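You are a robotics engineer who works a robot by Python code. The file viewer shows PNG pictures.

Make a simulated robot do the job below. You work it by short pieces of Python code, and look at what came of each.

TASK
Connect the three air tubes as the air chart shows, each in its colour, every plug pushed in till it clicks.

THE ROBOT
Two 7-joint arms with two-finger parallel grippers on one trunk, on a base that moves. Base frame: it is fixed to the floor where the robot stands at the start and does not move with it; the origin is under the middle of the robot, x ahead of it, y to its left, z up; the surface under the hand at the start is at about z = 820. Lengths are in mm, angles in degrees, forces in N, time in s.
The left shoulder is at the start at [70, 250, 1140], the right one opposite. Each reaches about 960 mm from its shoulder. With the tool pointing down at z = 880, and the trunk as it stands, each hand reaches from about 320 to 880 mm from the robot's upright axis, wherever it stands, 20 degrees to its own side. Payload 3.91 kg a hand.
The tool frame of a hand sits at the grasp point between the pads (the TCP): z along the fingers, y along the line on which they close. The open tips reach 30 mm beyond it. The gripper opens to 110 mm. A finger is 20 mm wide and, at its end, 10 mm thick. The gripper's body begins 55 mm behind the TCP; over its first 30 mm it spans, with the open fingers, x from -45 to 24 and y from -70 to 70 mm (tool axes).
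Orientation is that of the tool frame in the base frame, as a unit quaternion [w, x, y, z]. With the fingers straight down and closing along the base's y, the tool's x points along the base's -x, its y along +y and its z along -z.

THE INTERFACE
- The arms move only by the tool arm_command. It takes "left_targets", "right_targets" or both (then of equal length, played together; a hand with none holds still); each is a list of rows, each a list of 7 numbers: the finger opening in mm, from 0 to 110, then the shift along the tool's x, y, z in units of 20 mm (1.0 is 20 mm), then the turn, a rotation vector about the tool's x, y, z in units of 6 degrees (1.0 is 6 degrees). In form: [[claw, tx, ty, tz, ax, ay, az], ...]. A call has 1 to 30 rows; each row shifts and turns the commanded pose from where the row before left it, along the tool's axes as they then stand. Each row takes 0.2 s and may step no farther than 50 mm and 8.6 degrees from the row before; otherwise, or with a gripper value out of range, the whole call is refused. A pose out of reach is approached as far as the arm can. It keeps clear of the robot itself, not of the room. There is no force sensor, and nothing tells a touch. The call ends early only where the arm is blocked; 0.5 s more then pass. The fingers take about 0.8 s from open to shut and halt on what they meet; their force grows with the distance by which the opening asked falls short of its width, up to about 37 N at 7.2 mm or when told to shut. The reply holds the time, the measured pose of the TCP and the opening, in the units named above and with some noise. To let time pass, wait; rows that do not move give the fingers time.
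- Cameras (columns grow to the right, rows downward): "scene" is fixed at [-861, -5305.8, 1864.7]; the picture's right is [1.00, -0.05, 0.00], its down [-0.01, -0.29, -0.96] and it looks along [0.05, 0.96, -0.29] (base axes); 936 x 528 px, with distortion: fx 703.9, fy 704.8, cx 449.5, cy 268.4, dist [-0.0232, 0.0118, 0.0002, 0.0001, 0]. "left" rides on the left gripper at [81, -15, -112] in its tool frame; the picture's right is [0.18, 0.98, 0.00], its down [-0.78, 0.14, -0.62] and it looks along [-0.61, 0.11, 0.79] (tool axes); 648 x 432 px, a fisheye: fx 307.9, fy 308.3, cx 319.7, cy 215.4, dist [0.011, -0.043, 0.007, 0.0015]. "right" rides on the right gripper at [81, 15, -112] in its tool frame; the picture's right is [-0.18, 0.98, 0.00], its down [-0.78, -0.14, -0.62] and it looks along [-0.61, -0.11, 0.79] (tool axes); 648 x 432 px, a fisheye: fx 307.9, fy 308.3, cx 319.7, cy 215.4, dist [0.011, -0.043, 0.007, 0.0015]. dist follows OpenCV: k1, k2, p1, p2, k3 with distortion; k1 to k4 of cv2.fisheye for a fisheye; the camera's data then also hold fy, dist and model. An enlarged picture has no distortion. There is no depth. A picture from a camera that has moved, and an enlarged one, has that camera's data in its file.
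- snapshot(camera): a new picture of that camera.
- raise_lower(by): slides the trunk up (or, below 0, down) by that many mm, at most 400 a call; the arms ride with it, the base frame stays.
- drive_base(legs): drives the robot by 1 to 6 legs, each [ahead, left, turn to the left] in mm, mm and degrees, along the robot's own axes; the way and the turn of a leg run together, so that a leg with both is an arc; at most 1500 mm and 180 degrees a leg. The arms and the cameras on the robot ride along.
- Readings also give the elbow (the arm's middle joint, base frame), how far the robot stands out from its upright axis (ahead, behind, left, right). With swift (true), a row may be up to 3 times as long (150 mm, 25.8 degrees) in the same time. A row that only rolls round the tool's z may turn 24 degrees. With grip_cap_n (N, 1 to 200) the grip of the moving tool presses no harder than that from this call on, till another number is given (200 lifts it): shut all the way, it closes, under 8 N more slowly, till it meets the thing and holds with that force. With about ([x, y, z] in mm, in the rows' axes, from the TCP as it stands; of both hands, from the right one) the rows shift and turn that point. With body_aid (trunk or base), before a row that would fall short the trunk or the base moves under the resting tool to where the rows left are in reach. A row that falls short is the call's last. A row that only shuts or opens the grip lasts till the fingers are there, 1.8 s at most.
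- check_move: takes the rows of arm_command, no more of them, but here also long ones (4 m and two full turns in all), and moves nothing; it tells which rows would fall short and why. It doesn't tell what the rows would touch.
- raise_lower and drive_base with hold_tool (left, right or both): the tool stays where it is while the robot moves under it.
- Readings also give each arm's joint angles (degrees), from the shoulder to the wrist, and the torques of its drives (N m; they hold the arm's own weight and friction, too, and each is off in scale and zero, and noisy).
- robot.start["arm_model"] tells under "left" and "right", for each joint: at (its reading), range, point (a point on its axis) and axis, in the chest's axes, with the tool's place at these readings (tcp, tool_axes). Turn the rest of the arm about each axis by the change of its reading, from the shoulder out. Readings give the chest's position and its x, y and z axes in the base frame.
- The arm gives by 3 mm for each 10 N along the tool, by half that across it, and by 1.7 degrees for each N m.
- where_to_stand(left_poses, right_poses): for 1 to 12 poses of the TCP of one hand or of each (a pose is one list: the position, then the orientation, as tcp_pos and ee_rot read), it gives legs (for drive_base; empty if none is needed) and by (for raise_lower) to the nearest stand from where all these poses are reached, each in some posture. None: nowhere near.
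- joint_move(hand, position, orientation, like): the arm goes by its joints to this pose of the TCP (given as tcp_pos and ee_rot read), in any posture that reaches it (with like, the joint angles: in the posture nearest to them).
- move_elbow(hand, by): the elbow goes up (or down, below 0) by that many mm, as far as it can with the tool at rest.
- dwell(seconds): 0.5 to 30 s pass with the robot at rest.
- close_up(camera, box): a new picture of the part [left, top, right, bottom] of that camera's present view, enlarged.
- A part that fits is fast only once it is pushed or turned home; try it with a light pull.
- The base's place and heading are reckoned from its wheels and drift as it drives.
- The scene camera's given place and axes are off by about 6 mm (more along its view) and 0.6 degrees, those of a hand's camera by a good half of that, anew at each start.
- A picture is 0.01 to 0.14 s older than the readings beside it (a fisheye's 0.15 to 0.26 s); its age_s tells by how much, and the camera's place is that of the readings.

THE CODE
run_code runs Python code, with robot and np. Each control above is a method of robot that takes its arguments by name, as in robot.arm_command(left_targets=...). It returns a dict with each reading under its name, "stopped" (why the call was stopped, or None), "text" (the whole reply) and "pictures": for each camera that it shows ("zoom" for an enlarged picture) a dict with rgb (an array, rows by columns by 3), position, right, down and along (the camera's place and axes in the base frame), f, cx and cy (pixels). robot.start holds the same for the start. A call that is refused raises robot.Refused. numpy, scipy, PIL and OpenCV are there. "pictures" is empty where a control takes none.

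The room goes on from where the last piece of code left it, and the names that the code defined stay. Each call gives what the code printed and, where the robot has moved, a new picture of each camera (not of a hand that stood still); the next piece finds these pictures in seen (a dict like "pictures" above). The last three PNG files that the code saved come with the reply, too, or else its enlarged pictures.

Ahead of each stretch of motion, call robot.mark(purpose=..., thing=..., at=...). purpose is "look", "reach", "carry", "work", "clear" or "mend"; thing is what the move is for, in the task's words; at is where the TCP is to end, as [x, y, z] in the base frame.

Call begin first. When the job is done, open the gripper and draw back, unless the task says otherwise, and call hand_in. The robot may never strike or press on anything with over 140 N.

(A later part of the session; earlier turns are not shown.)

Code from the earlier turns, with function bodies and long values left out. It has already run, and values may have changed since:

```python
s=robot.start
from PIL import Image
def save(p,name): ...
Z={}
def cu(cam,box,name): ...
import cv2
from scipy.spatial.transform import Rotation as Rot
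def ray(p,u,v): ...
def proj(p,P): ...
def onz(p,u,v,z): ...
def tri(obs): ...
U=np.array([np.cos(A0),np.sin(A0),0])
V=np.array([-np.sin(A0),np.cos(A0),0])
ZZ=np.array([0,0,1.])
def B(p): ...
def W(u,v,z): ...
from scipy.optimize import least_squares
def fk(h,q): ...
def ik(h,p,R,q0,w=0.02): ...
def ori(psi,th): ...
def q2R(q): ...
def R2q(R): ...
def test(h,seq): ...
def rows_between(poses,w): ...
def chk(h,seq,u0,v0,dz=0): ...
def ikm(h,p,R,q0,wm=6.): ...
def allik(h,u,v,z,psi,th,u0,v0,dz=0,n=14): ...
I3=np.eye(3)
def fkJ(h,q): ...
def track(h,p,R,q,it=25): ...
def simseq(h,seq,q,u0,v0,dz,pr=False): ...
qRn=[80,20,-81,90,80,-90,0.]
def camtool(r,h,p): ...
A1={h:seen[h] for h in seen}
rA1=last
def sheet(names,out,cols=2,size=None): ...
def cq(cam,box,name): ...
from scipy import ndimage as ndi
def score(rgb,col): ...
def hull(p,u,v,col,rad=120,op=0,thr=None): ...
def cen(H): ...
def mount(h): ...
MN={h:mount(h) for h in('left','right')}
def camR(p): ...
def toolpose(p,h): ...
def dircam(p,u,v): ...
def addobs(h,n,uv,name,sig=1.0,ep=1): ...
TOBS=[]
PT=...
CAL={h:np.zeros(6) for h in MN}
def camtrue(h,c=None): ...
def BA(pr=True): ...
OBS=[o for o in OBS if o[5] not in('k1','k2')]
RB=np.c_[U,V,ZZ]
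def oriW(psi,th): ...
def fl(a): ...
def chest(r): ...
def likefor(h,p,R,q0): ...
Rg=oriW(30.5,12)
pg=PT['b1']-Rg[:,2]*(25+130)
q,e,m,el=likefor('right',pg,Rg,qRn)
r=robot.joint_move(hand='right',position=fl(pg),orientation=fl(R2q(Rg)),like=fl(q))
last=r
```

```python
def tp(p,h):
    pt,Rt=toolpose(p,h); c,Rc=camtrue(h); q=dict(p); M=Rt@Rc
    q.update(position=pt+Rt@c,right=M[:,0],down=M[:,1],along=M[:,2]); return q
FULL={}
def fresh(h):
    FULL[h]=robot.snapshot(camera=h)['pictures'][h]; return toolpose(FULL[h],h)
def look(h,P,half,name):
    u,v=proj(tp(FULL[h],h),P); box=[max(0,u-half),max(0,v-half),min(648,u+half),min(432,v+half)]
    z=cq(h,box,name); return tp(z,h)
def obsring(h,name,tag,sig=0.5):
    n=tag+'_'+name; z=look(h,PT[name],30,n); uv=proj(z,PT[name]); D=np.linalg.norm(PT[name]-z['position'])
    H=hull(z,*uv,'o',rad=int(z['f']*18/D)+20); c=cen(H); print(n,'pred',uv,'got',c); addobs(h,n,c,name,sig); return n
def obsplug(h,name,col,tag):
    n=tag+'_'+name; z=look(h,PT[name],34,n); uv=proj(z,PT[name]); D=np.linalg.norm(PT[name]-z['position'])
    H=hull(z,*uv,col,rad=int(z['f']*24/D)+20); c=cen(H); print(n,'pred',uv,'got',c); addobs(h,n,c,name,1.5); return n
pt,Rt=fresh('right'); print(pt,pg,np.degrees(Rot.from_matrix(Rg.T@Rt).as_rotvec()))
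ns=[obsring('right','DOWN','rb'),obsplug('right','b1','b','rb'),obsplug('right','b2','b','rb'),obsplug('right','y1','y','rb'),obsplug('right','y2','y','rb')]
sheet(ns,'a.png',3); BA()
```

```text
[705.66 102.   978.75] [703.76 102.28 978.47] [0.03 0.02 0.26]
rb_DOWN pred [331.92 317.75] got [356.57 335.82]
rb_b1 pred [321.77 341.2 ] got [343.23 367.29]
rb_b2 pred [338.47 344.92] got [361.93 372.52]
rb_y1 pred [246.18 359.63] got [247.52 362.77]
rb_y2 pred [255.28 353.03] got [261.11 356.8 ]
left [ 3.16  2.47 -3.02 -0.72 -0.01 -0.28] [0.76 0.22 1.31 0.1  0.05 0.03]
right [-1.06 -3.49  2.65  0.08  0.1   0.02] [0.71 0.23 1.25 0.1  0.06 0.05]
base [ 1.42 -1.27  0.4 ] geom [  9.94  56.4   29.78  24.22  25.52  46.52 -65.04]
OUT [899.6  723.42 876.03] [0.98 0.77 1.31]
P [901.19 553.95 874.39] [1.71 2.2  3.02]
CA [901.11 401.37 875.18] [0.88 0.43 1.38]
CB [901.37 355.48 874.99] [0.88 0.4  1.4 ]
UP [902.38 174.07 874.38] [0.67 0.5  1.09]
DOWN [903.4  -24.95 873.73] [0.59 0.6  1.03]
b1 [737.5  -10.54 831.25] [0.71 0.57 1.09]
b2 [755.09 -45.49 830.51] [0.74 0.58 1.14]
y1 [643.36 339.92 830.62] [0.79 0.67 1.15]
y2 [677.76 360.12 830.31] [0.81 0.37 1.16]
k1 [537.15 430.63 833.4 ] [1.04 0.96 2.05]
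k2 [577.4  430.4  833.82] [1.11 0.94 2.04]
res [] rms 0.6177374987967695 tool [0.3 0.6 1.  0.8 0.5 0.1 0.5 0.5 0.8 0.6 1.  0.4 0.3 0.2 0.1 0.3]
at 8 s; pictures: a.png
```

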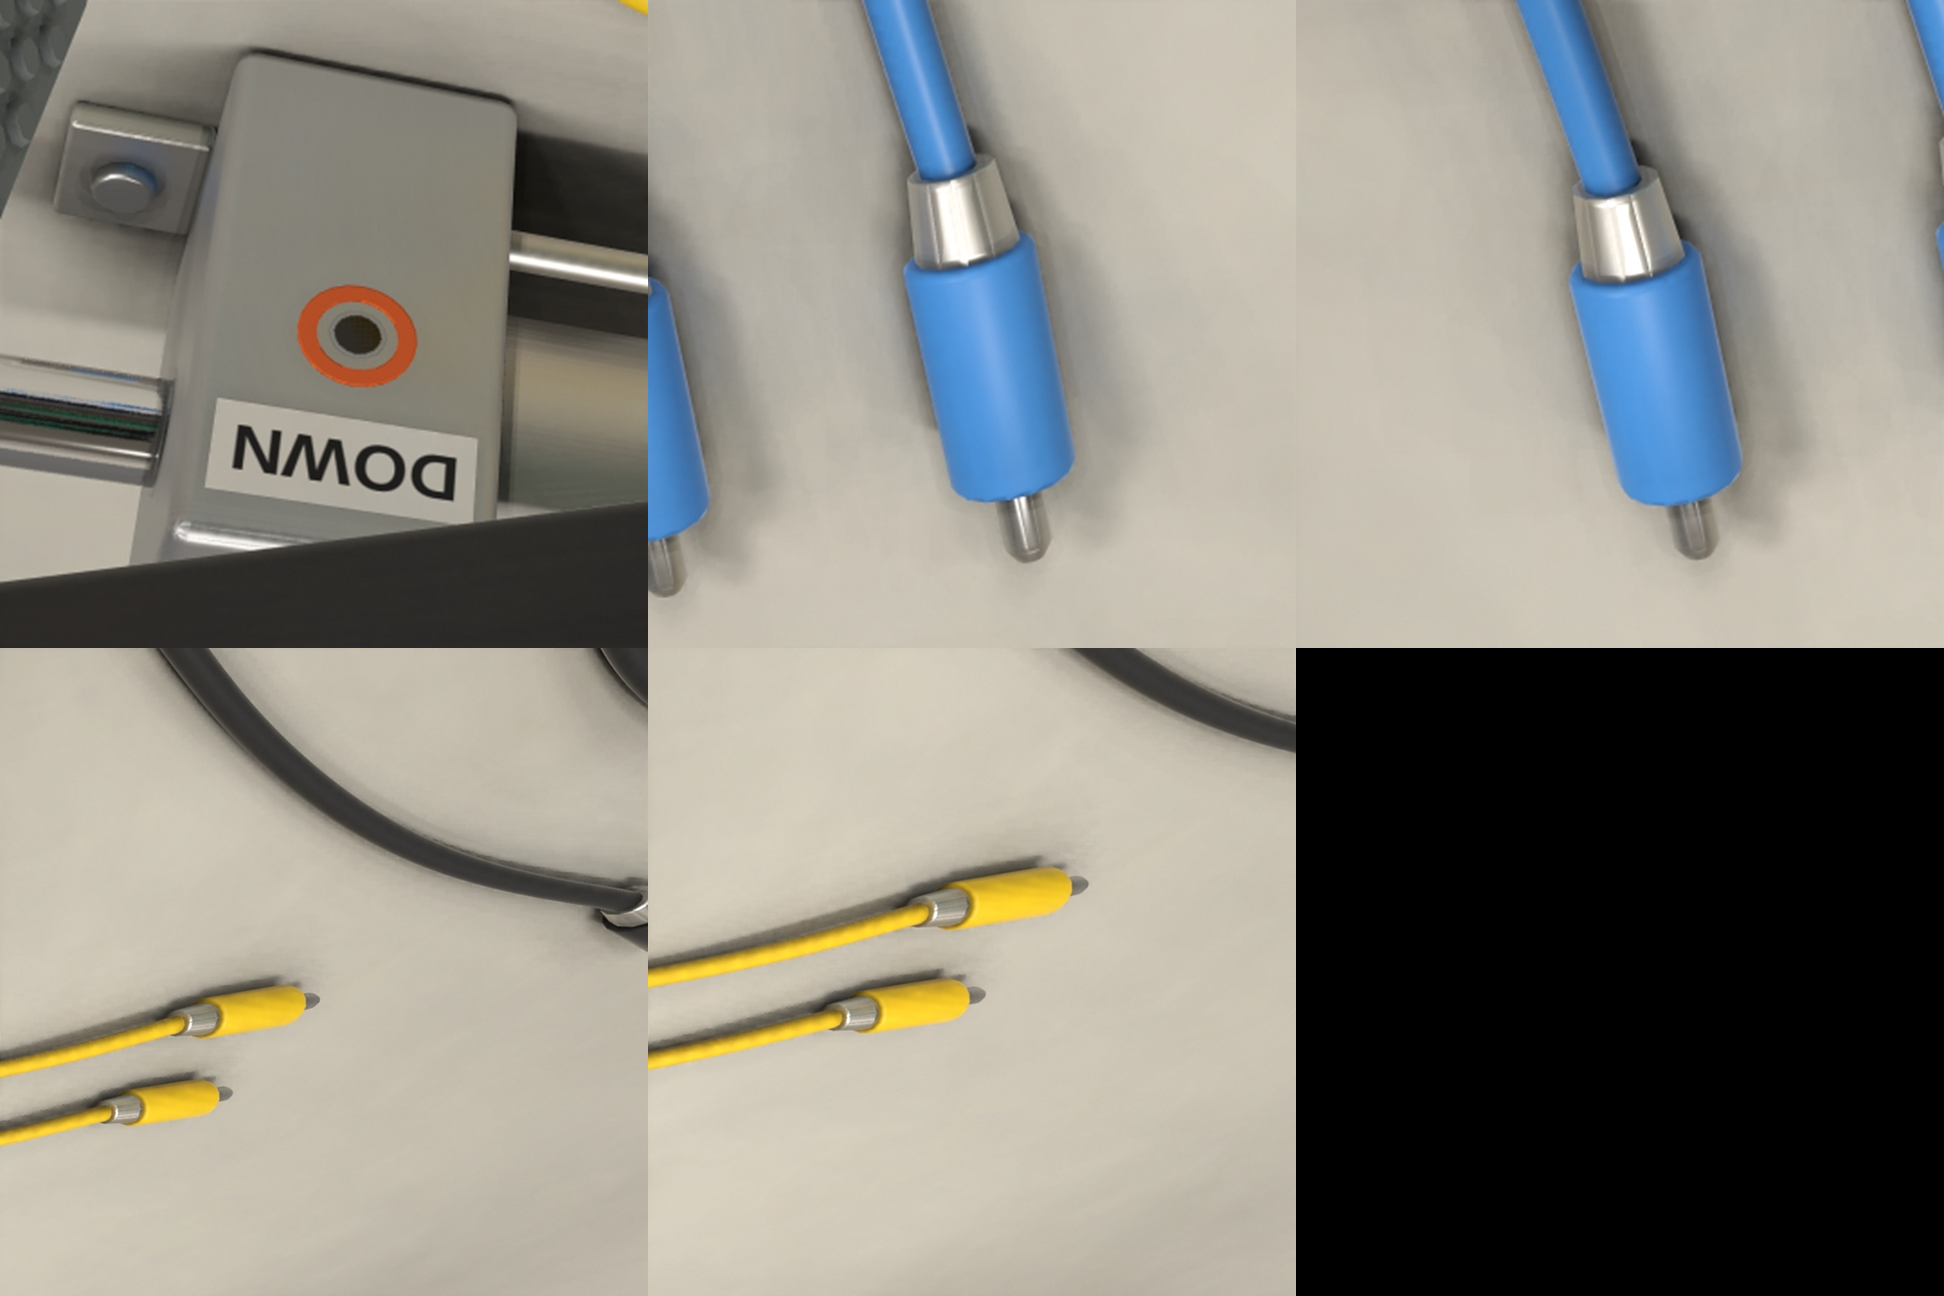

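```python
p=robot.snapshot(camera='left')['pictures']['left']
for q_ in (A1['left'],p): print(q_['position'],np.array(q_['along'])*1000,np.array(q_['right'])*1000, toolpose(q_,'left')[0])
print(rA1['left_tcp_pos'],last['left_tcp_pos'])
for q_ in (seen['right'],FULL['right'],Z['rb_b1']): print(q_['position'],np.array(q_['along'])*1000,q_['age_s'])
cq('left',[75,45,115,95],'la_k2');cq('left',[135,220,245,300],'sl1b')
for a,b in(('la_k','la_k2'),('sl1','sl1b')):
    g=[cv2.cvtColor(np.asarray(Z[n]['rgb']).astype('uint8'),cv2.COLOR_RGB2GRAY).astype('float32') for n in(a,b)]
    if a=='sl1': g=[x[120:215,470:648].copy() for x in g]
    print(a,cv2.phaseCorrelate(g[0],g[1]),Z[a]['cx'],Z[b]['cx'])
for r_ in (s,rA1,last):
    c,Rc=chest(r_)
    for h in('left','right'):
        x,R,_=fk(h,np.array(r_[h+'_joint angles'])); print(h,c+Rc@x,r_[h+'_tcp_pos'])
```

```text
[ 284.9  901.8 1320.5] [ 575.8  214.4 -789. ] [-348.5  937.3    0.4] [ 361.91  930.51 1208.42]
[ 285.6  902.9 1318.4] [ 574.7  214.1 -789.8] [-350.   936.8   -0.7] [ 362.46  931.57 1206.2 ]
[362.5, 931.5, 1209.3] [363.0, 931.8, 1206.6]
[ 618.6   46.  1071.5] [ 643.   412.1 -645.5] 0.218
[ 618.6   46.  1071.5] [ 643.   412.1 -645.5] 0.218
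[ 618.6   46.  1071.5] [ 643.   412.1 -645.5] 0.218
la_k ((7.523743464190375, 2.680984821420168), 0.8078221793655141) 2003.9 2003.9
sl1 ((4.4070285830950695, 0.24371149770986023), 0.841454894233633) 996.3 996.3
left [ 361.99  546.44 1208.99] [366.0, 549.5, 1207.3]
right [ 574.31   11.31 1136.57] [576.5, 12.3, 1134.0]
left [ 358.97  927.56 1211.3 ] [362.5, 931.5, 1209.3]
right [ 662.84  438.06 1137.59] [668.3, 441.7, 1135.7]
left [ 359.76  929.26 1209.35] [363.0, 931.8, 1206.6]
right [701.94  99.1  979.86] [703.6, 102.1, 978.5]
at 8 s; pictures: 061_zoom.png, 062_zoom.png
```

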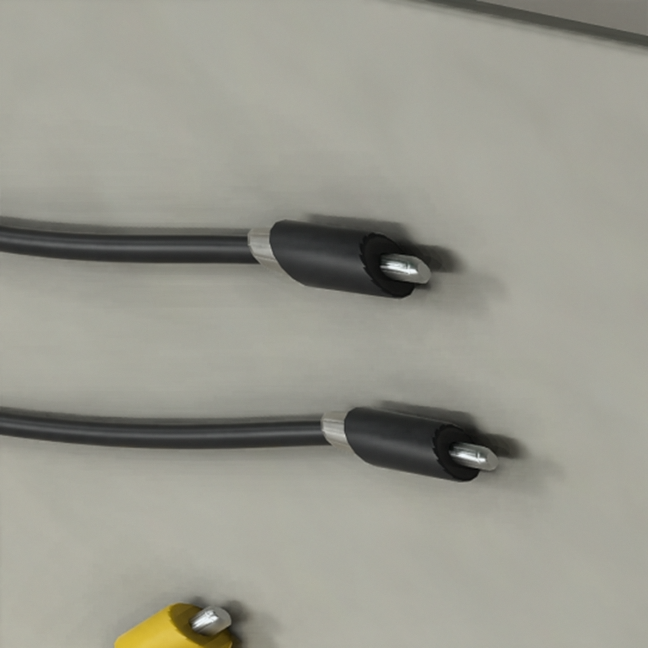

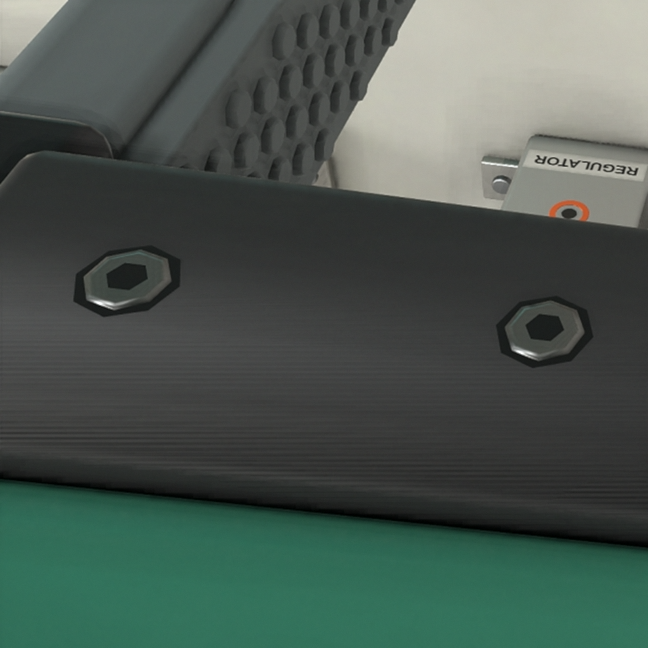

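```python
for a,b,n in(('la_k','la_k2','k1'),('la_k','la_k2','k2'),('sl1','sl1b','OUT')):
    print(n,proj(tp(Z[b],'left'),PT[n])-proj(tp(Z[a],'left'),PT[n]))
import inspect
print([x for x in dir(robot) if not x.startswith('_')])
```

```text
k1 [-9.29 -4.79]
k2 [-8.85 -3.69]
OUT [-3.92  2.73]
['Refused', 'start']
at 8 s; pictures: none, as the robot has not moved
```

```python
from scipy.sparse import lil_matrix
VD={}   # per-view correction (dp base, drot base deg)
VPRI={} # per-view prior mean of dp (from the TCP reading / command)
def vkey(h,pt): return (h,)+tuple(np.round(pt,0).astype(int))
def keyof(p,h): return vkey(h,toolpose(p,h)[0])
def vprior(p,h,r):
    pt,Rt=toolpose(p,h); k=vkey(h,pt)
    VPRI[k]=0.5*np.r_[np.array(r[h+'_tcp_pos'])-pt,np.degrees(Rot.from_matrix(q2R(r[h+'_ee_rot'])@Rt.T).as_rotvec())]
for h in MN: vprior(s['pictures'][h],h,s); vprior(A1[h],h,rA1)
vprior(FULL['right'],'right',last)
GEO=np.array([10,55.5,30,23,25,46,-63.]); BS=np.zeros(3)
def BA(pr=True):
    global GEO,BS
    names=[n for n in PT if any(o[5]==n for o in OBS)]; ks=sorted({vkey(o[0],o[2]) for o in OBS}); nP=3*len(names)
    x0=np.r_[CAL['left'],CAL['right'],BS,GEO,np.concatenate([PT[n] for n in names]),np.concatenate([VD.get(k,VPRI.get(k,np.zeros(6))) for k in ks])]
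    pm=np.array([VPRI.get(k,np.zeros(6)) for k in ks]); ki=np.array([ks.index(vkey(o[0],o[2])) for o in OBS]); ni=np.array([names.index(o[5]) for o in OBS])
    hi=np.array([o[0]=='right' for o in OBS]).astype(int); ep=np.array([o[1] for o in OBS]); pts=np.array([o[2] for o in OBS]); Rts=np.array([o[3] for o in OBS]); ds=np.array([o[4] for o in OBS]); sg=np.array([o[6] for o in OBS])
    def f(x):
        C=[camtrue('left',x[:6]),camtrue('right',x[6:12])]; Cp=np.array([c[0] for c in C]);CR=np.array([c[1] for c in C])
        Rb=cv2.Rodrigues(np.array([0,0,np.radians(x[14])]))[0]; g=x[15:22]; P=x[22:22+nP].reshape(-1,3)[ni]; D=x[22+nP:].reshape(-1,6)
        P=np.where(ep[:,None]>0,P,P@Rb.T+[x[12],x[13],0]); Rv=Rot.from_rotvec(np.radians(D[:,3:])).as_matrix()[ki]@Rts
        c=np.einsum('nji,nj->ni',CR[hi],np.einsum('nji,nj->ni',Rv,P-pts-D[ki,:3])-Cp[hi]); dist=np.linalg.norm(c,axis=1)
        res=[((c/dist[:,None]-ds)/np.hypot(sg,0.08/dist)[:,None]).ravel()]
        for h,d,nm,s_ in TOBS:
            X=np.array([nm[1]*g[0],nm[2]*g[1],g[2]]) if nm[0]=='f' else np.array([g[3],nm[2]*g[4+nm[1]],g[6]])
            Ch=C[h=='right']; c=Ch[1].T@(X-Ch[0]); res.append((c/np.linalg.norm(c)-d)/s_)
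        pri=np.r_[x[:3]/3.5,x[3:6]/.4,x[6:9]/3.5,x[9:12]/.4,x[12:14]/6,x[14]/.5,(g[0]-10)/.5,(g[1]-55.4)/.4,(g[2]-30)/.5]
        return np.r_[np.concatenate(res),pri,((D-pm)/[.8,.8,.8,.1,.1,.1]).ravel()]
    so=least_squares(f,x0,loss='soft_l1',f_scale=2,max_nfev=30); x=so.x; sd=np.sqrt(np.diag(np.linalg.pinv(so.jac.T@so.jac)))
    CAL['left']=x[:6];CAL['right']=x[6:12];BS=x[12:15];GEO=x[15:22]
    for i,n in enumerate(names): PT[n]=x[22+3*i:25+3*i]
    for k,d in zip(ks,x[22+nP:].reshape(-1,6)): VD[k]=d
    e=np.linalg.norm(so.fun[:3*(len(OBS)+len(TOBS))].reshape(-1,3),axis=1)
    if pr:
        print('left',x[:6],sd[:6]);print('right',x[6:12],sd[6:12]);print('base',x[12:15],'geom',x[15:22])
        for i,n in enumerate(names): print(n,B(PT[n]),sd[22+3*i:25+3*i])
        if pr==2:
            for k in ks: print(k,VD[k])
    print('res',[(o[7],o[5],round(v,1)) for o,v in zip(OBS,e) if v>2],'rms',round(np.sqrt(np.mean(e**2)),2))
def tpose(p,h):
    pt,Rt=toolpose(p,h); k=vkey(h,pt); d=VD.get(k,VPRI.get(k,np.zeros(6))); return pt+d[:3],cv2.Rodrigues(np.radians(d[3:]))[0]@Rt
def tp(p,h):
    pt,Rt=tpose(p,h); c,Rc=camtrue(h); q=dict(p); M=Rt@Rc
    q.update(position=pt+Rt@c,right=M[:,0],down=M[:,1],along=M[:,2]); return q
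BA(2)
def projN(p,P):
    q=np.asarray(P,float)-p['position']; z=q@p['along']; return np.c_[p['cx']+p['f']*(q@p['right'])/z,p['cy']+p['f']*(q@p['down'])/z]
ang=np.linspace(0,2*np.pi,72,endpoint=False)
def circ(c,d,r):
    a=np.cross(d,[0.3,0.2,1.]);a/=np.linalg.norm(a);b=np.cross(d,a); return c+r*(np.cos(ang)[:,None]*a+np.sin(ang)[:,None]*b)
def dvec(psi,el): psi=np.radians(psi);el=np.radians(el); return RB@np.array([np.cos(psi)*np.cos(el),np.sin(psi)*np.cos(el),np.sin(el)])
PL=dict(r=7.,L=26.,ch=0.6,sr=2.5,sl=10.)
def barrel(c,d,r=None,L=None):
    r=r or PL['r'];L=L or PL['L'];ch=PL['ch']
    return np.r_[circ(c+d*L/2,d,r-ch),circ(c+d*(L/2-ch),d,r),circ(c-d*(L/2-ch),d,r),circ(c-d*L/2,d,r-ch)]
DIRS=np.c_[np.cos(ang),np.sin(ang)]
def fitbar(views,c0,psi0,free=True):
    Hs=[(z,(hull(z,*proj(z,c0),col,rad=int(z['f']*30/np.linalg.norm(c0-z['position']))+20)@DIRS.T).max(0)) for z,col in views]
    def f(x): return np.concatenate([(projN(z,barrel(x[:3],dvec(x[3],x[4]),x[5],x[6]))@DIRS.T).max(0)-hs for z,hs in Hs]+[(x[:3]-c0)*3])
    so=least_squares(f,np.r_[c0,psi0,0,7,26],loss='soft_l1'); print(B(so.x[:3]),so.x[3:],np.std(so.fun)); return so.x
fitbar([(tp(Z[n],'right'),'b') for n in('rb_b1','ra_b')],PT['b1'],30)
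fitbar([(tp(Z[n],'right'),'b') for n in('rb_b2','ra_b')],PT['b2'],26)
fitbar([(tp(Z['ra_y'],'right'),'y'),(tp(Z['la_y'],'left'),'y')],PT['y2'],119)
```

```text
left [ 1.42  2.7  -1.59 -0.4  -0.01 -0.26] [0.75 0.26 1.13 0.19 0.08 0.05]
right [-2.69 -3.48  4.12  0.33 -0.01  0.07] [0.72 0.25 1.09 0.2  0.08 0.05]
base [-0.72 -0.36  0.29] geom [  9.81  55.74  29.94  23.54  25.18  45.91 -63.93]
OUT [900.17 723.86 872.2 ] [1.53 1.1  1.74]
P [901.52 553.97 871.03] [2.23 2.71 3.58]
CA [901.71 401.42 871.54] [1.3  0.85 1.71]
CB [901.99 355.46 871.36] [1.3  0.82 1.74]
UP [902.8  173.86 871.07] [1.22 0.83 1.56]
DOWN [903.76 -25.29 870.7 ] [1.27 0.87 1.44]
b1 [737.27 -10.65 829.37] [1.13 0.85 1.4 ]
b2 [754.81 -45.56 828.55] [1.18 0.87 1.45]
y1 [643.76 339.28 828.1 ] [1.2  0.93 1.42]
y2 [677.85 359.96 827.91] [1.18 0.79 1.38]
k1 [537.78 429.43 830.01] [1.35 1.23 2.29]
k2 [578.12 429.27 830.32] [1.41 1.19 2.25]
('left', np.int64(362), np.int64(931), np.int64(1208)) [ 0.4   0.61  0.48  0.04 -0.04  0.01]
('left', np.int64(365), np.int64(549), np.int64(1207)) [ 0.65 -0.41  0.34 -0.06  0.03 -0.01]
('right', np.int64(579), np.int64(13), np.int64(1136)) [-1.21  0.19 -0.66  0.02  0.04  0.01]
('right', np.int64(667), np.int64(442), np.int64(1136)) [ 0.46  0.47 -0.23 -0.06  0.06  0.11]
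('right', np.int64(706), np.int64(102), np.int64(979)) [-0.9  -0.5  -0.35 -0.02  0.04 -0.02]
res [] rms 0.33
[737.31 -10.67 829.5 ] [32.66  8.52  6.89 23.71] 1.8328417104062757
[754.97 -45.51 828.57] [27.52  5.99  6.85 23.77] 1.478650898784726
[678.2  359.63 827.34] [121.7   -0.77   6.78  23.88] 0.4978852427426951
at 8 s; pictures: none, as the robot has not moved
```

```python
PL.update(r=6.9,L=24.,sr=2.5,sl=10.,ch=0.7)
def stem(c,d): 
    f0=c+d*PL['L']/2; return np.r_[circ(f0,d,PL['sr']),circ(f0+d*(PL['sl']-2),d,PL['sr']),circ(f0+d*PL['sl'],d,PL['sr']-1.2)]
def ferr(c,d): 
    f0=c-d*PL['L']/2; return np.r_[circ(f0,d,5.9),circ(f0-d*9,d,4.7)]
def draw(z,items,k=1,crop=None):
    im=np.ascontiguousarray(np.asarray(z['rgb']).astype('uint8')).copy()
    if k!=1: im=cv2.resize(im,None,fx=k,fy=k,interpolation=cv2.INTER_CUBIC)
    for P,col in items:
        uv=(projN(z,P)+.5)*k-.5
        if len(uv)==1: cv2.drawMarker(im,tuple(int(round(x)) for x in uv[0]),col,cv2.MARKER_CROSS,12,1); continue
        H=cv2.convexHull(uv.astype('float32')); cv2.polylines(im,[np.round(H*16).astype('int32')],True,col,1,cv2.LINE_AA,4)
    return im
def plugitems(c,d): return [(barrel(c,d),(255,0,0)),(stem(c,d),(0,255,0)),(ferr(c,d),(255,0,255))]
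def show(ims,out='a.png',cols=None):
    cols=cols or len(ims); h=max(i.shape[0] for i in ims);w=max(i.shape[1] for i in ims); rows=(len(ims)+cols-1)//cols
    S=np.zeros((rows*h,cols*w,3),'uint8')
    for k,i in enumerate(ims): S[(k//cols)*h:(k//cols)*h+i.shape[0],(k%cols)*w:(k%cols)*w+i.shape[1]]=i
    Image.fromarray(S).save(out)
it=plugitems(W(737.31,-10.67,829.5),dvec(32.66,8.5))+plugitems(W(754.97,-45.51,828.57),dvec(27.5,6))+plugitems(W(678.2,359.63,827.34),dvec(121.7,-.77))
show([draw(tp(Z[n],'right'),it) for n in('rb_b1','ra_b','ra_y')])
cq('scene',[596,192,616,202],'sb'); save(Z['sb'],'b.png')
```

```text
at 8 s; pictures: a.png, b.png
```

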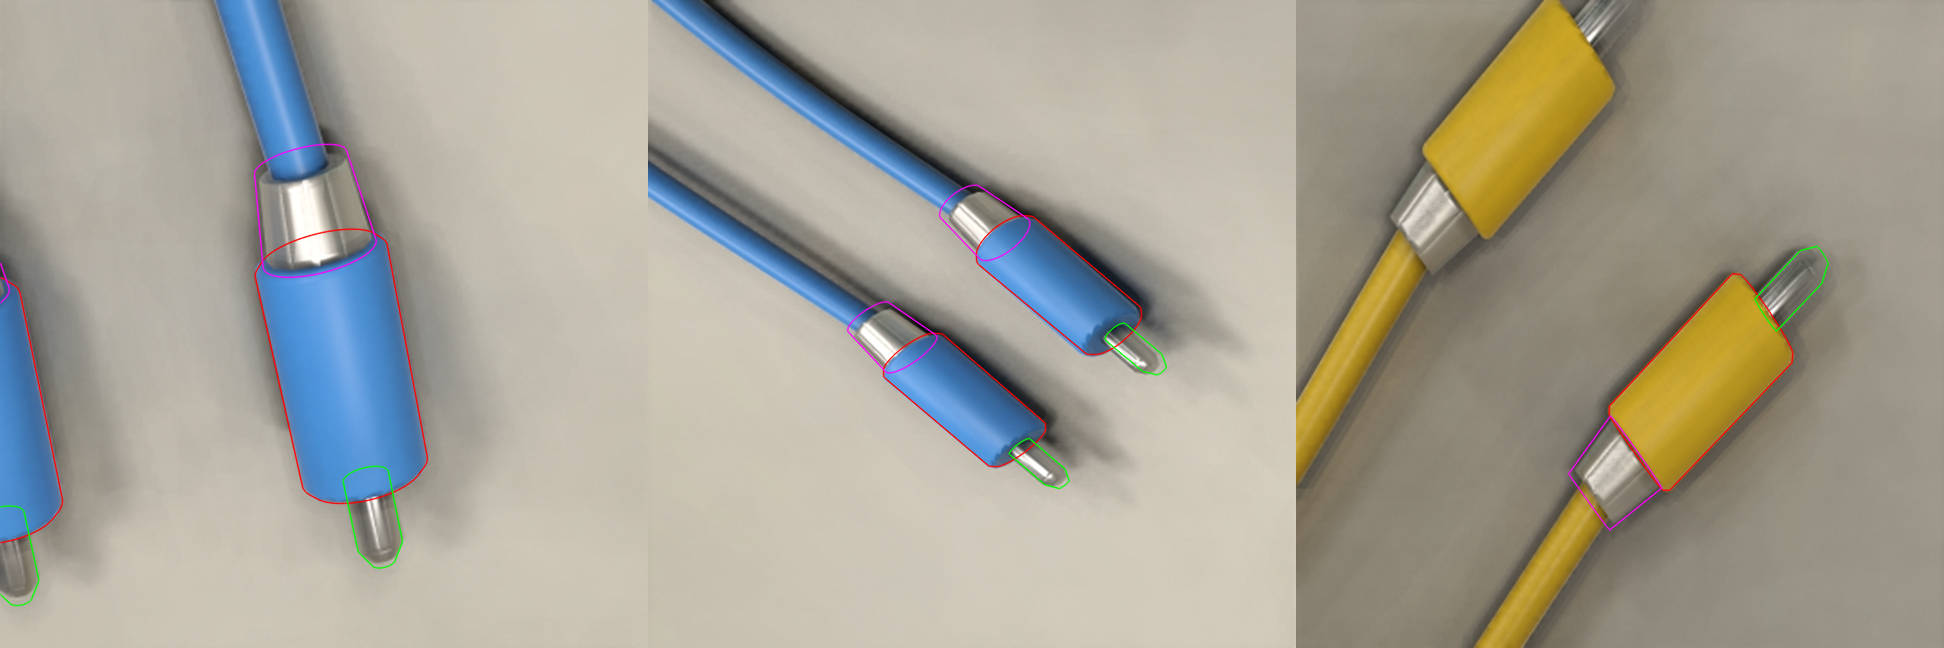

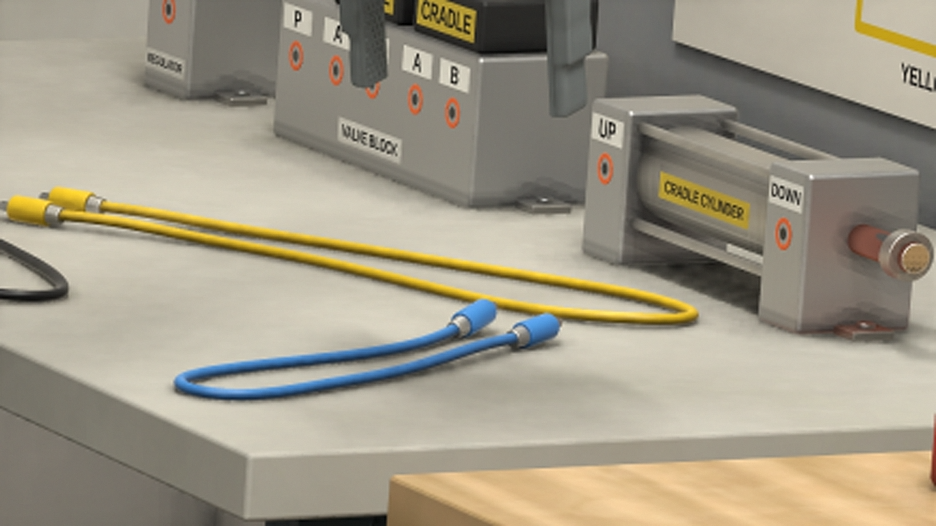

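```python
from scipy.interpolate import PchipInterpolator, CubicSpline
from scipy.spatial.transform import RotationSpline
PL.update(sl=9.3)
CMD={'right':(pg.copy(),Rg.copy())}; WID={'right':110.,'left':110.}
def plan(h,wps,w=None,vmax=32,amax=6.5,nmin=2,wfrac=(0,0.8)):
    P=[CMD[h]]+list(wps); ps=np.array([p for p,_ in P]); R0=P[0][1]
    rv=[np.zeros(3)]
    for (_,a),(_,b) in zip(P[:-1],P[1:]): rv.append(Rot.from_matrix(a.T@b).as_rotvec())
    seg=np.array([max(np.linalg.norm(ps[i+1]-ps[i])/vmax,np.degrees(np.linalg.norm(rv[i+1]))/amax,1e-3) for i in range(len(P)-1)]); T=np.r_[0,np.cumsum(seg)]
    fp=PchipInterpolator(T,ps) if len(P)>2 else (lambda t: ps[0]+(ps[1]-ps[0])*t/T[-1])
    def fR(t):
        i=min(np.searchsorted(T,t,side='right')-1,len(seg)-1); return P[i][1]@Rot.from_rotvec(rv[i+1]*(t-T[i])/seg[i]).as_matrix()
    n=max(nmin,int(np.ceil(T[-1]))+ (2 if T[-1]>1.5 else 0))
    while True:
        v=np.minimum(1,np.minimum((np.arange(n)+.8)/2.0,(n-np.arange(n)-.35)/2.2)); ts=np.cumsum(v)/v.sum()*T[-1]
        poses=[P[0]]+[(np.array(fp(t)),fR(t)) for t in ts]; rows=rows_between(poses,0); a=np.array(rows)
        if np.linalg.norm(a[:,1:4],axis=1).max()*20<min(48,vmax*1.45) and np.linalg.norm(a[:,4:],axis=1).max()*6<8.3: break
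        n+=1
    w1=WID[h] if w is None else w
    for i,r_ in enumerate(rows): r_[0]=float(WID[h]+(w1-WID[h])*np.clip(((i+1)/n-wfrac[0])/(wfrac[1]-wfrac[0]),0,1))
    return rows,poses[-1],w1
def status(h,r):
    pt,Rt=toolpose(FULL[h],h); p,R=CMD[h]
    print(h,'t',r['time'],'stopped',r['stopped'],'w',r[h+'_width'],'cmd',B(p),'read-cmd',B(np.array(r[h+'_tcp_pos'])-p),'cam-cmd',B(pt-p),'rot',RB.T@np.degrees(Rot.from_matrix(Rt@R.T).as_rotvec()),'q',np.round(r[h+'_joint angles']))
def after(h,r,free=True):
    global last
    last=r; fresh(h); vprior(FULL[h],h,r); status(h,r)
def run(h,rows,end,w1,check=True,**kw):
    if check:
        c=robot.check_move(**{h+'_targets':rows})['text']
        if 'every row' not in c: print('CHECK',c); return None
    r=robot.arm_command(**{h+'_targets':rows},**kw); CMD[h]=end; WID[h]=w1; after(h,r); return r
def go(h,wps,w=None,**kw):
    rows,end,w1=plan(h,wps,w,**kw); print(len(rows),'rows'); return run(h,rows,end,w1)
TABLE=820.4
def grasp_pose(c,psi,th,back=2.5,clear=0.8):
    R=oriW(psi,th); t=np.radians(th); zc=30-(c[2]-TABLE-clear-(10+back)*np.sin(t))/np.cos(t)
    return c-R@np.array([-back,0,zc]),R,zc
cb1=W(737.31,-10.67,829.4)
pG,RG,zc=grasp_pose(cb1,32.5,14); print(zc,B(pG))
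go('right',[(pG-RG[:,2]*30,RG)],w=32)
```

```text
24.665568274870594 [730.23 -15.18 852.73]
6 rows
right t 9.1 stopped None w 32.5 cmd [724.11 -19.08 881.84] read-cmd [-0.29 -0.1   0.56] cam-cmd [1.06 0.24 1.7 ] rot [-0.04 -0.03 -0.34] q [ 83.  64. -92. 111.  80. -70.  15.]
at 9 s; pictures: scene, right
```

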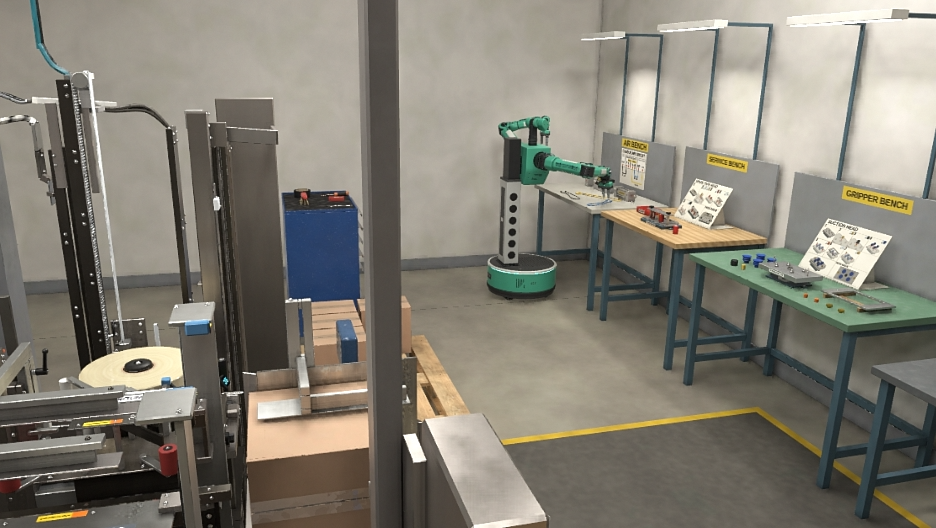

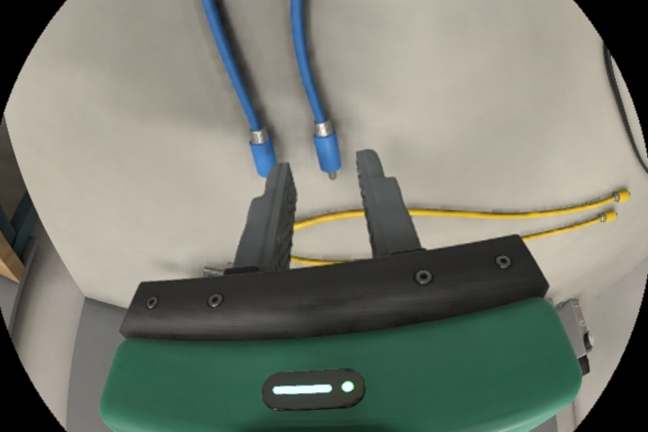

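```python
def inpoly(H,uv,m=0): 
    H=cv2.convexHull(H.astype('float32')); return np.array([cv2.pointPolygonTest(H,(float(a),float(b)),True)>-m for a,b in uv])
def silh(z,P,step=4):
    uv=projN(z,P); idx=cv2.convexHull(uv.astype('float32'),returnPoints=False)[:,0]; c=uv.mean(0); out=[]
    for i,j in zip(idx,np.roll(idx,-1)):
        e=uv[j]-uv[i]; l=np.linalg.norm(e)
        if l<1e-3: continue
        n=np.array([e[1],-e[0]])/l; n*=np.sign(n@(uv[i]-c))
        m=max(1,int(l/step))
        for t in (np.arange(m)+.5)/m: out.append((i,j,t,*n))
    o=np.array(out); return o[:,0].astype(int),o[:,1].astype(int),o[:,2],o[:,3:]
def edgefind(z,sc,uv,n,R,mode,minc):
    ts=np.arange(-R,R+.01,.5); X=uv[:,None,:]+ts[None,:,None]*n[:,None,:]
    v=ndi.map_coordinates(sc,[X[...,1],X[...,0]],order=1,mode='nearest'); g=-(v[:,4:]-v[:,:-4])
    if mode=='abs': g=np.abs(g)
    gw=g*np.exp(-(ts[2:-2]/R)**2*0.7); k=np.clip(gw.argmax(1),1,g.shape[1]-2); a=np.arange(len(k)); y0,y1,y2=g[a,k-1],g[a,k],g[a,k+1]
    off=ts[2:-2][k]+.5*np.clip(.5*(y0-y2)/np.minimum(y0-2*y1+y2,-1e-9),-1,1)
    h_,w_=sc.shape; ok=(y1>minc)&(uv[:,0]>3)&(uv[:,0]<w_-3)&(uv[:,1]>3)&(uv[:,1]<h_-3)
    return off,ok
def colsc(z,col):
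    a=ndi.gaussian_filter(np.asarray(z['rgb'],float),(1,1,0)); r,g,b=a[...,0],a[...,1],a[...,2]
    return {'b':b-r,'y':(r+g)/2-b,'k':-(r+g+b)/3,'o':r-g}[col]
def fingers(z,h,w):
    pt,Rt=tpose(z['raw'],h); out=[]
    for sg in(-1,1): out.append(np.array([[x,sg*(w/2+y),zz] for x in(-10.3,10.3) for y,zz in((-.3,30.3),(8,30.3),(10,25),(10,-55),(-.3,-55))])@Rt.T+pt)
    return out
def fitplug(views,c0,psi,el,col,dims=False,pc=3.,pel=8.,ppsi=8.,extra=None,usestem=True,quiet=False,R0=12):
    x=np.r_[c0,psi,el,PL['r'],PL['L'],PL['sl']]; xi=x.copy()
    def mdl(x,part):
        d=dvec(x[3],x[4])
        if part==0: return barrel(x[:3],d,x[5],x[6])
        f0=x[:3]+d*x[6]/2; return np.r_[circ(f0,d,PL['sr']),circ(f0+d*(x[7]-1.8),d,PL['sr']),circ(f0+d*x[7],d,PL['sr']-1.1)]
    for R in(R0,R0*.6,5,4,3):
        D=[]
        for z,occ in views:
            d=dvec(x[3],x[4]); behind=(z['position']-x[:3])@d<0
            for part in((0,1) if usestem and R<=R0*.6 else (0,)):
                P=mdl(x,part); i,j,t,n=silh(z,P); U_=projN(z,P); uv=U_[i]*(1-t[:,None])+U_[j]*t[:,None]
                off,ok=edgefind(z,colsc(z,col if part==0 else 'k'),uv,n,R,'sgn' if part==0 else 'abs',(14 if col!='k' else 8) if part==0 else 6)
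                ok&=~inpoly(projN(z,ferr(x[:3],d)),uv,3)
                ok&=~inpoly(projN(z,mdl(x,1-part)),uv,3)
                for o in occ: ok&=~inpoly(projN(z,o),uv,4)
                D.append((z,part,i[ok],j[ok],t[ok],n[ok],(uv+off[:,None]*n)[ok]))
        def f(x):
            res=[]
            for z,part,i,j,t,n,q in D:
                U_=projN(z,mdl(x,part)); res.append(((U_[i]*(1-t[:,None])+U_[j]*t[:,None]-q)*n).sum(1)/(1.5 if part==0 else 2.))
            pr=[(x[:3]-xi[:3])/pc,[(x[3]-xi[3])/ppsi,(x[4]-xi[4])/pel],(x[5:]-xi[5:])/(1 if dims else .003)]
            return np.concatenate(res+pr+([extra(x)] if extra else []))
        so=least_squares(f,x,loss='soft_l1',f_scale=.7); x=so.x
    sd=np.sqrt(np.diag(np.linalg.pinv(so.jac.T@so.jac)))
    if not quiet: print('plug',B(x[:3]),'psi,el',x[3:5],'dims',x[5:],'sd',sd[:5],'n',[len(d[2]) for d in D],'med',round(float(np.median(np.abs(so.fun))),2))
    return x,D
def tpz(n,h): z=tp(Z[n],h); z['raw']=Z[n]; return z
def ovl(z,x,D=None):
    im=draw(z,plugitems(x[:3],dvec(x[3],x[4])))
    for d in D or []:
        if d[0] is z:
            for u,v in d[6]: im[int(np.clip(round(v),0,im.shape[0]-1)),int(np.clip(round(u),0,im.shape[1]-1))]=(255,255,0)
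    return im
ns=[obsplug('right','b1','b','rc'),obsplug('right','y1','y','rc'),obsplug('right','y2','y','rc')]
BA()
vs=[(tpz(n,'right'),[]) for n in('rc_b1','rb_b1','ra_b')]
x,D=fitplug(vs,PT['b1'],32.5,7,'b',dims=True)
show([ovl(z,x,D) for z,_ in vs])
for v in vs: fitplug([v],PT['b1'],32.5,7,'b')
```

```text
rc_b1 pred [321.8  331.67] got [338.57 301.7 ]
rc_y1 pred [300.56 337.77] got [291.59 327.12]
rc_y2 pred [249.1 321.1] got [239.18 311.62]
left [ 1.28  2.76 -1.52 -0.37 -0.02 -0.26] [0.71 0.26 1.11 0.17 0.08 0.05]
right [-2.82 -3.55  4.18  0.36  0.    0.07] [0.67 0.25 1.07 0.18 0.08 0.05]
base [-0.1  -0.98  0.32] geom [  9.8   55.7   29.95  23.62  25.1   45.75 -63.99]
OUT [900.04 724.19 871.75] [1.42 1.09 1.64]
P [901.28 554.18 870.56] [2.15 2.7  3.52]
CA [901.51 401.66 870.86] [1.18 0.83 1.6 ]
CB [901.77 355.69 870.67] [1.18 0.8  1.63]
UP [902.41 174.14 870.46] [1.08 0.77 1.42]
DOWN [903.34 -24.96 869.91] [1.12 0.76 1.32]
b1 [736.81 -10.25 828.68] [0.97 0.72 1.29]
b2 [754.4  -45.22 827.82] [1.02 0.73 1.37]
y1 [643.5  339.49 827.19] [1.04 0.88 1.3 ]
y2 [677.61 360.24 826.99] [1.03 0.76 1.29]
k1 [537.42 429.88 829.47] [1.25 1.2  2.24]
k2 [577.78 429.68 829.74] [1.32 1.16 2.2 ]
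res [] rms 0.39
plug [736.48 -10.4  829.29] psi,el [32.59  8.78] dims [ 6.75 23.97  9.33] sd [0.05 0.04 0.06 0.06 0.3 ] n [170, 61, 144, 64, 100, 56] med 0.47
plug [738.94  -9.09 825.8 ] psi,el [32.77 10.96] dims [ 6.9 24.   9.3] sd [0.13 0.11 0.2  0.07 0.31] n [173, 63] med 0.13
plug [737.43  -9.99 827.52] psi,el [32.73 10.32] dims [ 6.9 24.   9.3] sd [0.22 0.17 0.47 0.1  0.5 ] n [144, 65] med 0.11
plug [737.62 -12.6  826.55] psi,el [33.46 11.71] dims [ 6.9 24.   9.3] sd [0.58 1.21 1.63 0.65 0.74] n [100, 52] med 0.11
at 9 s; pictures: a.png
```

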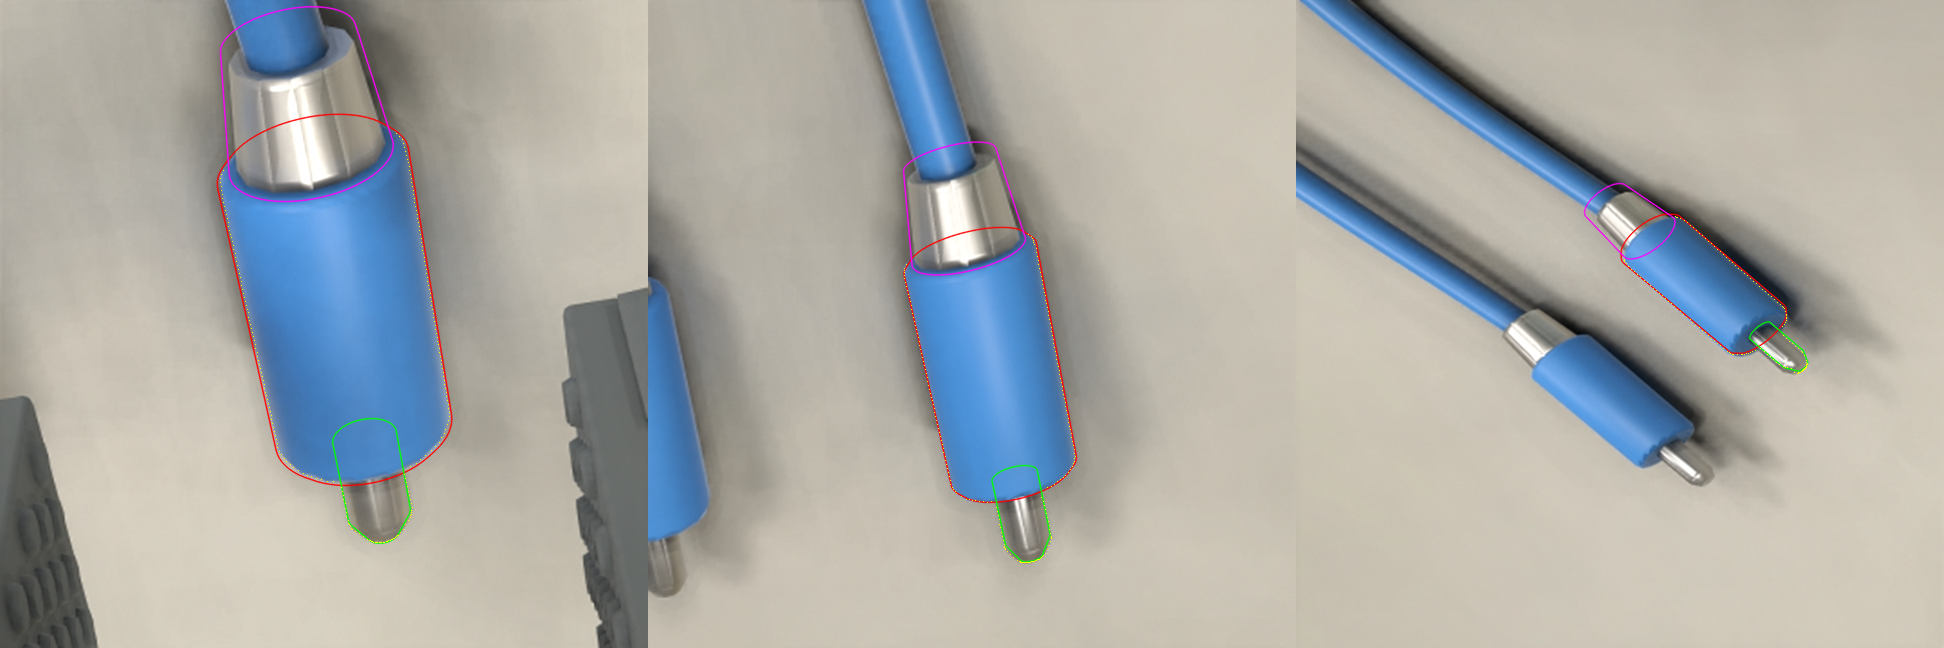

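```python
PL.update(r=6.76,L=24.,sl=9.3); TABLE=820.1
def ferr(c,d): 
    f0=c-d*PL['L']/2; return np.r_[circ(f0,d,5.6),circ(f0-d*8,d,4.5)]
def reframe(h,p):
    # bias between where the hand is (fitted) and where it is commanded
    pt,Rt=tpose(FULL[h],h); return pt-CMD[h][0]
print('bias',B(reframe('right',None)))
cb1=W(736.7,-10.3,828.7)
pG,RG,zc=grasp_pose(cb1,32.6,15); print(zc,B(pG))
rows,end,w1=plan('right',[(pG-0.5*reframe('right',None),RG)],vmax=14)
rows+= [[0.,0,0,0,0,0,0]]
run('right',rows,end,0.)
```

```text
bias [ 1.03 -0.63  3.01]
25.274210698190362 [729.15 -15.13 852.47]
right t 10.9 stopped None w 12.9 cmd [728.64 -14.81 850.96] read-cmd [-0.04 -0.58 -0.16] cam-cmd [ 1.35 -0.78  1.67] rot [0.09 0.19 0.14] q [ 79.  63. -93. 109.  78. -66.  15.]
at 11 s; pictures: scene, right
```

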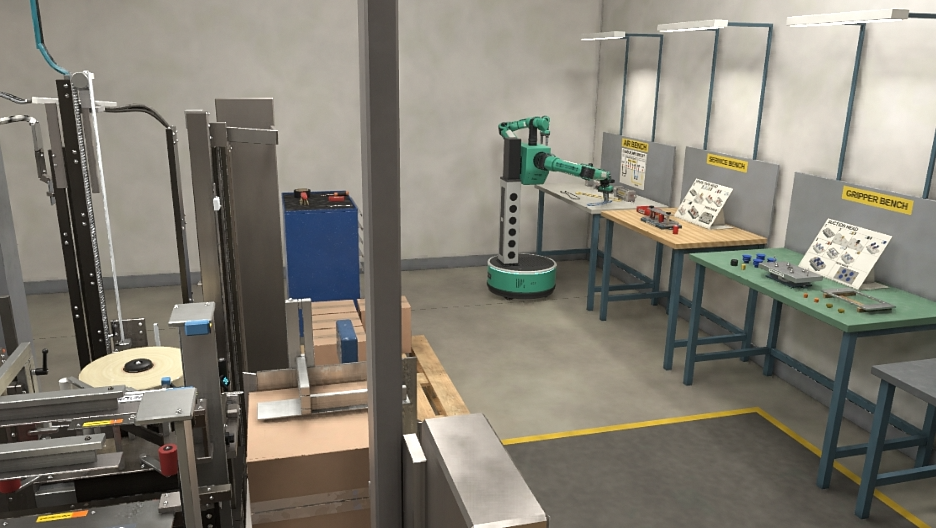

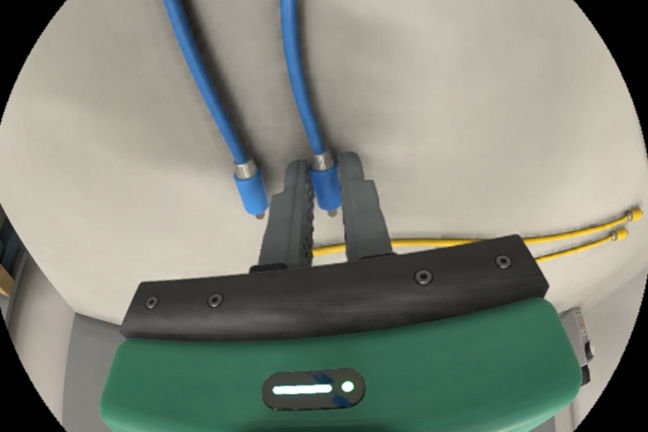

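```python
def inhand(h,col,name,g0,w=13.2,quiet=False):
    # g0: guess (centre in tool, pitch of plug nose toward -z tool in deg, yaw)
    pt,Rt=tpose(FULL[h],h); c=pt+Rt@g0[0]; d=Rt@g0[1]; db=RB.T@d
    look(h,c+d*3,36,name); z=tpz(name,h)
    def extra(x): return np.array([(Rt.T@(x[:3]-pt))[1]/0.3])
    x,D=fitplug([(z,fingers(z,h,w))],c,np.degrees(np.arctan2(db[1],db[0])),np.degrees(np.arcsin(db[2])),col,pc=2.,pel=5,extra=extra,quiet=quiet,R0=20)
    ct=Rt.T@(x[:3]-pt); dt=Rt.T@dvec(x[3],x[4])
    print('in tool c',ct,'pitch(z+)',round(np.degrees(np.arcsin(dt[2])),2),'yaw',round(np.degrees(np.arcsin(dt[1])),2),'tip',ct+dt*(12+PL['sl']))
    im=ovl(z,x,D)
    return (ct,dt),im
G,im=inhand('right','b','h1',(np.array([-2.5,0,25.3]),RG.T@dvec(32.6,9.5)))
show([im,np.asarray(Z['h1']['rgb']).astype('uint8')])
```

```text
plug [736.4  -10.55 830.14] psi,el [32.34 10.07] dims [ 6.76 24.    9.3 ] sd [0.4  0.34 0.43 0.29 0.33] n [24, 55] med 0.26
in tool c [-2.82  0.26 23.07] pitch(z+) 4.82 yaw -0.36 tip [-24.04   0.12  24.86]
at 11 s; pictures: a.png
```

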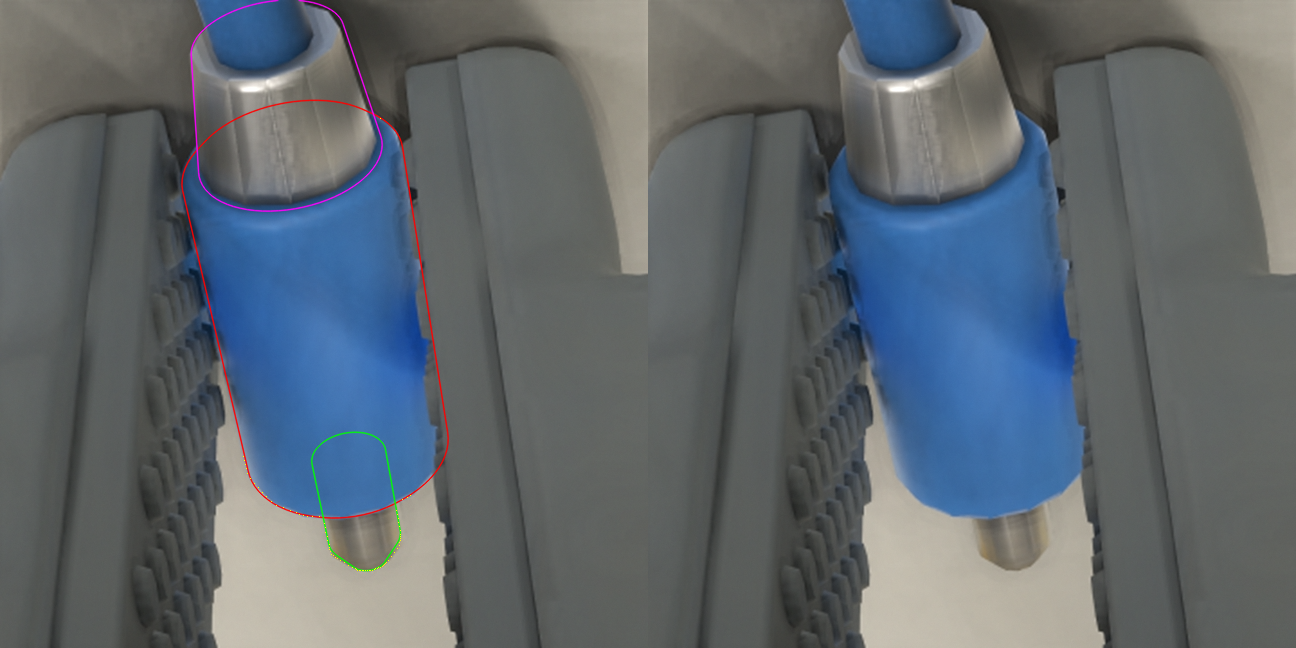

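```python
FACE=-0.35  # face normal in the bench frame (deg), from the row of ports
ps=np.array([B(PT[n]) for n in('OUT','P','CA','CB','UP','DOWN')]); FACE=-np.degrees(np.arctan(np.polyfit(ps[:,1],ps[:,0],1)[0])); print('face normal',FACE)
def port_pose(name,G,gap,dv=0,dz=0):
    ct,dt=G; n=dvec(FACE,0); l=np.cross(ZZ,n)
    y=np.array([0,1.,0]); y-=dt*(dt@y); y/=np.linalg.norm(y)
    R=np.c_[n,l,np.cross(n,l)]@np.c_[dt,y,np.cross(dt,y)].T
    tip=ct+dt*(12+PL['sl'])
    return PT[name]-n*gap+l*dv+ZZ*dz-R@tip,R
G=(G[0]+np.array([-.4,0,.7]),G[1])
pP,RP=port_pose('CB',G,18); print(B(pP))
p0,R0=CMD['right']
def slerp(Ra,Rb,f): return Ra@Rot.from_rotvec(Rot.from_matrix(Ra.T@Rb).as_rotvec()*f).as_matrix()
robot.mark(purpose='carry',thing='blue tube plug to CRADLE B',at=fl(pP))
go('right',[(p0+W(0,12,30),R0),(W(765,150,905),slerp(R0,RP,.45)),(W(822,325,900),slerp(R0,RP,.95)),(pP,RP)],vmax=30)
```

```text
face normal 0.2354143080763469
[857.27 355.22 894.09]
17 rows
right t 14.8 stopped None w 12.8 cmd [857.27 355.22 894.09] read-cmd [-0.05  0.77 -1.29] cam-cmd [-0.3  -0.1   0.55] rot [-0.08 -0.2   0.18] q [ 85.   3. -91.  62.  82. -84.  58.]
at 15 s; pictures: scene, right
```

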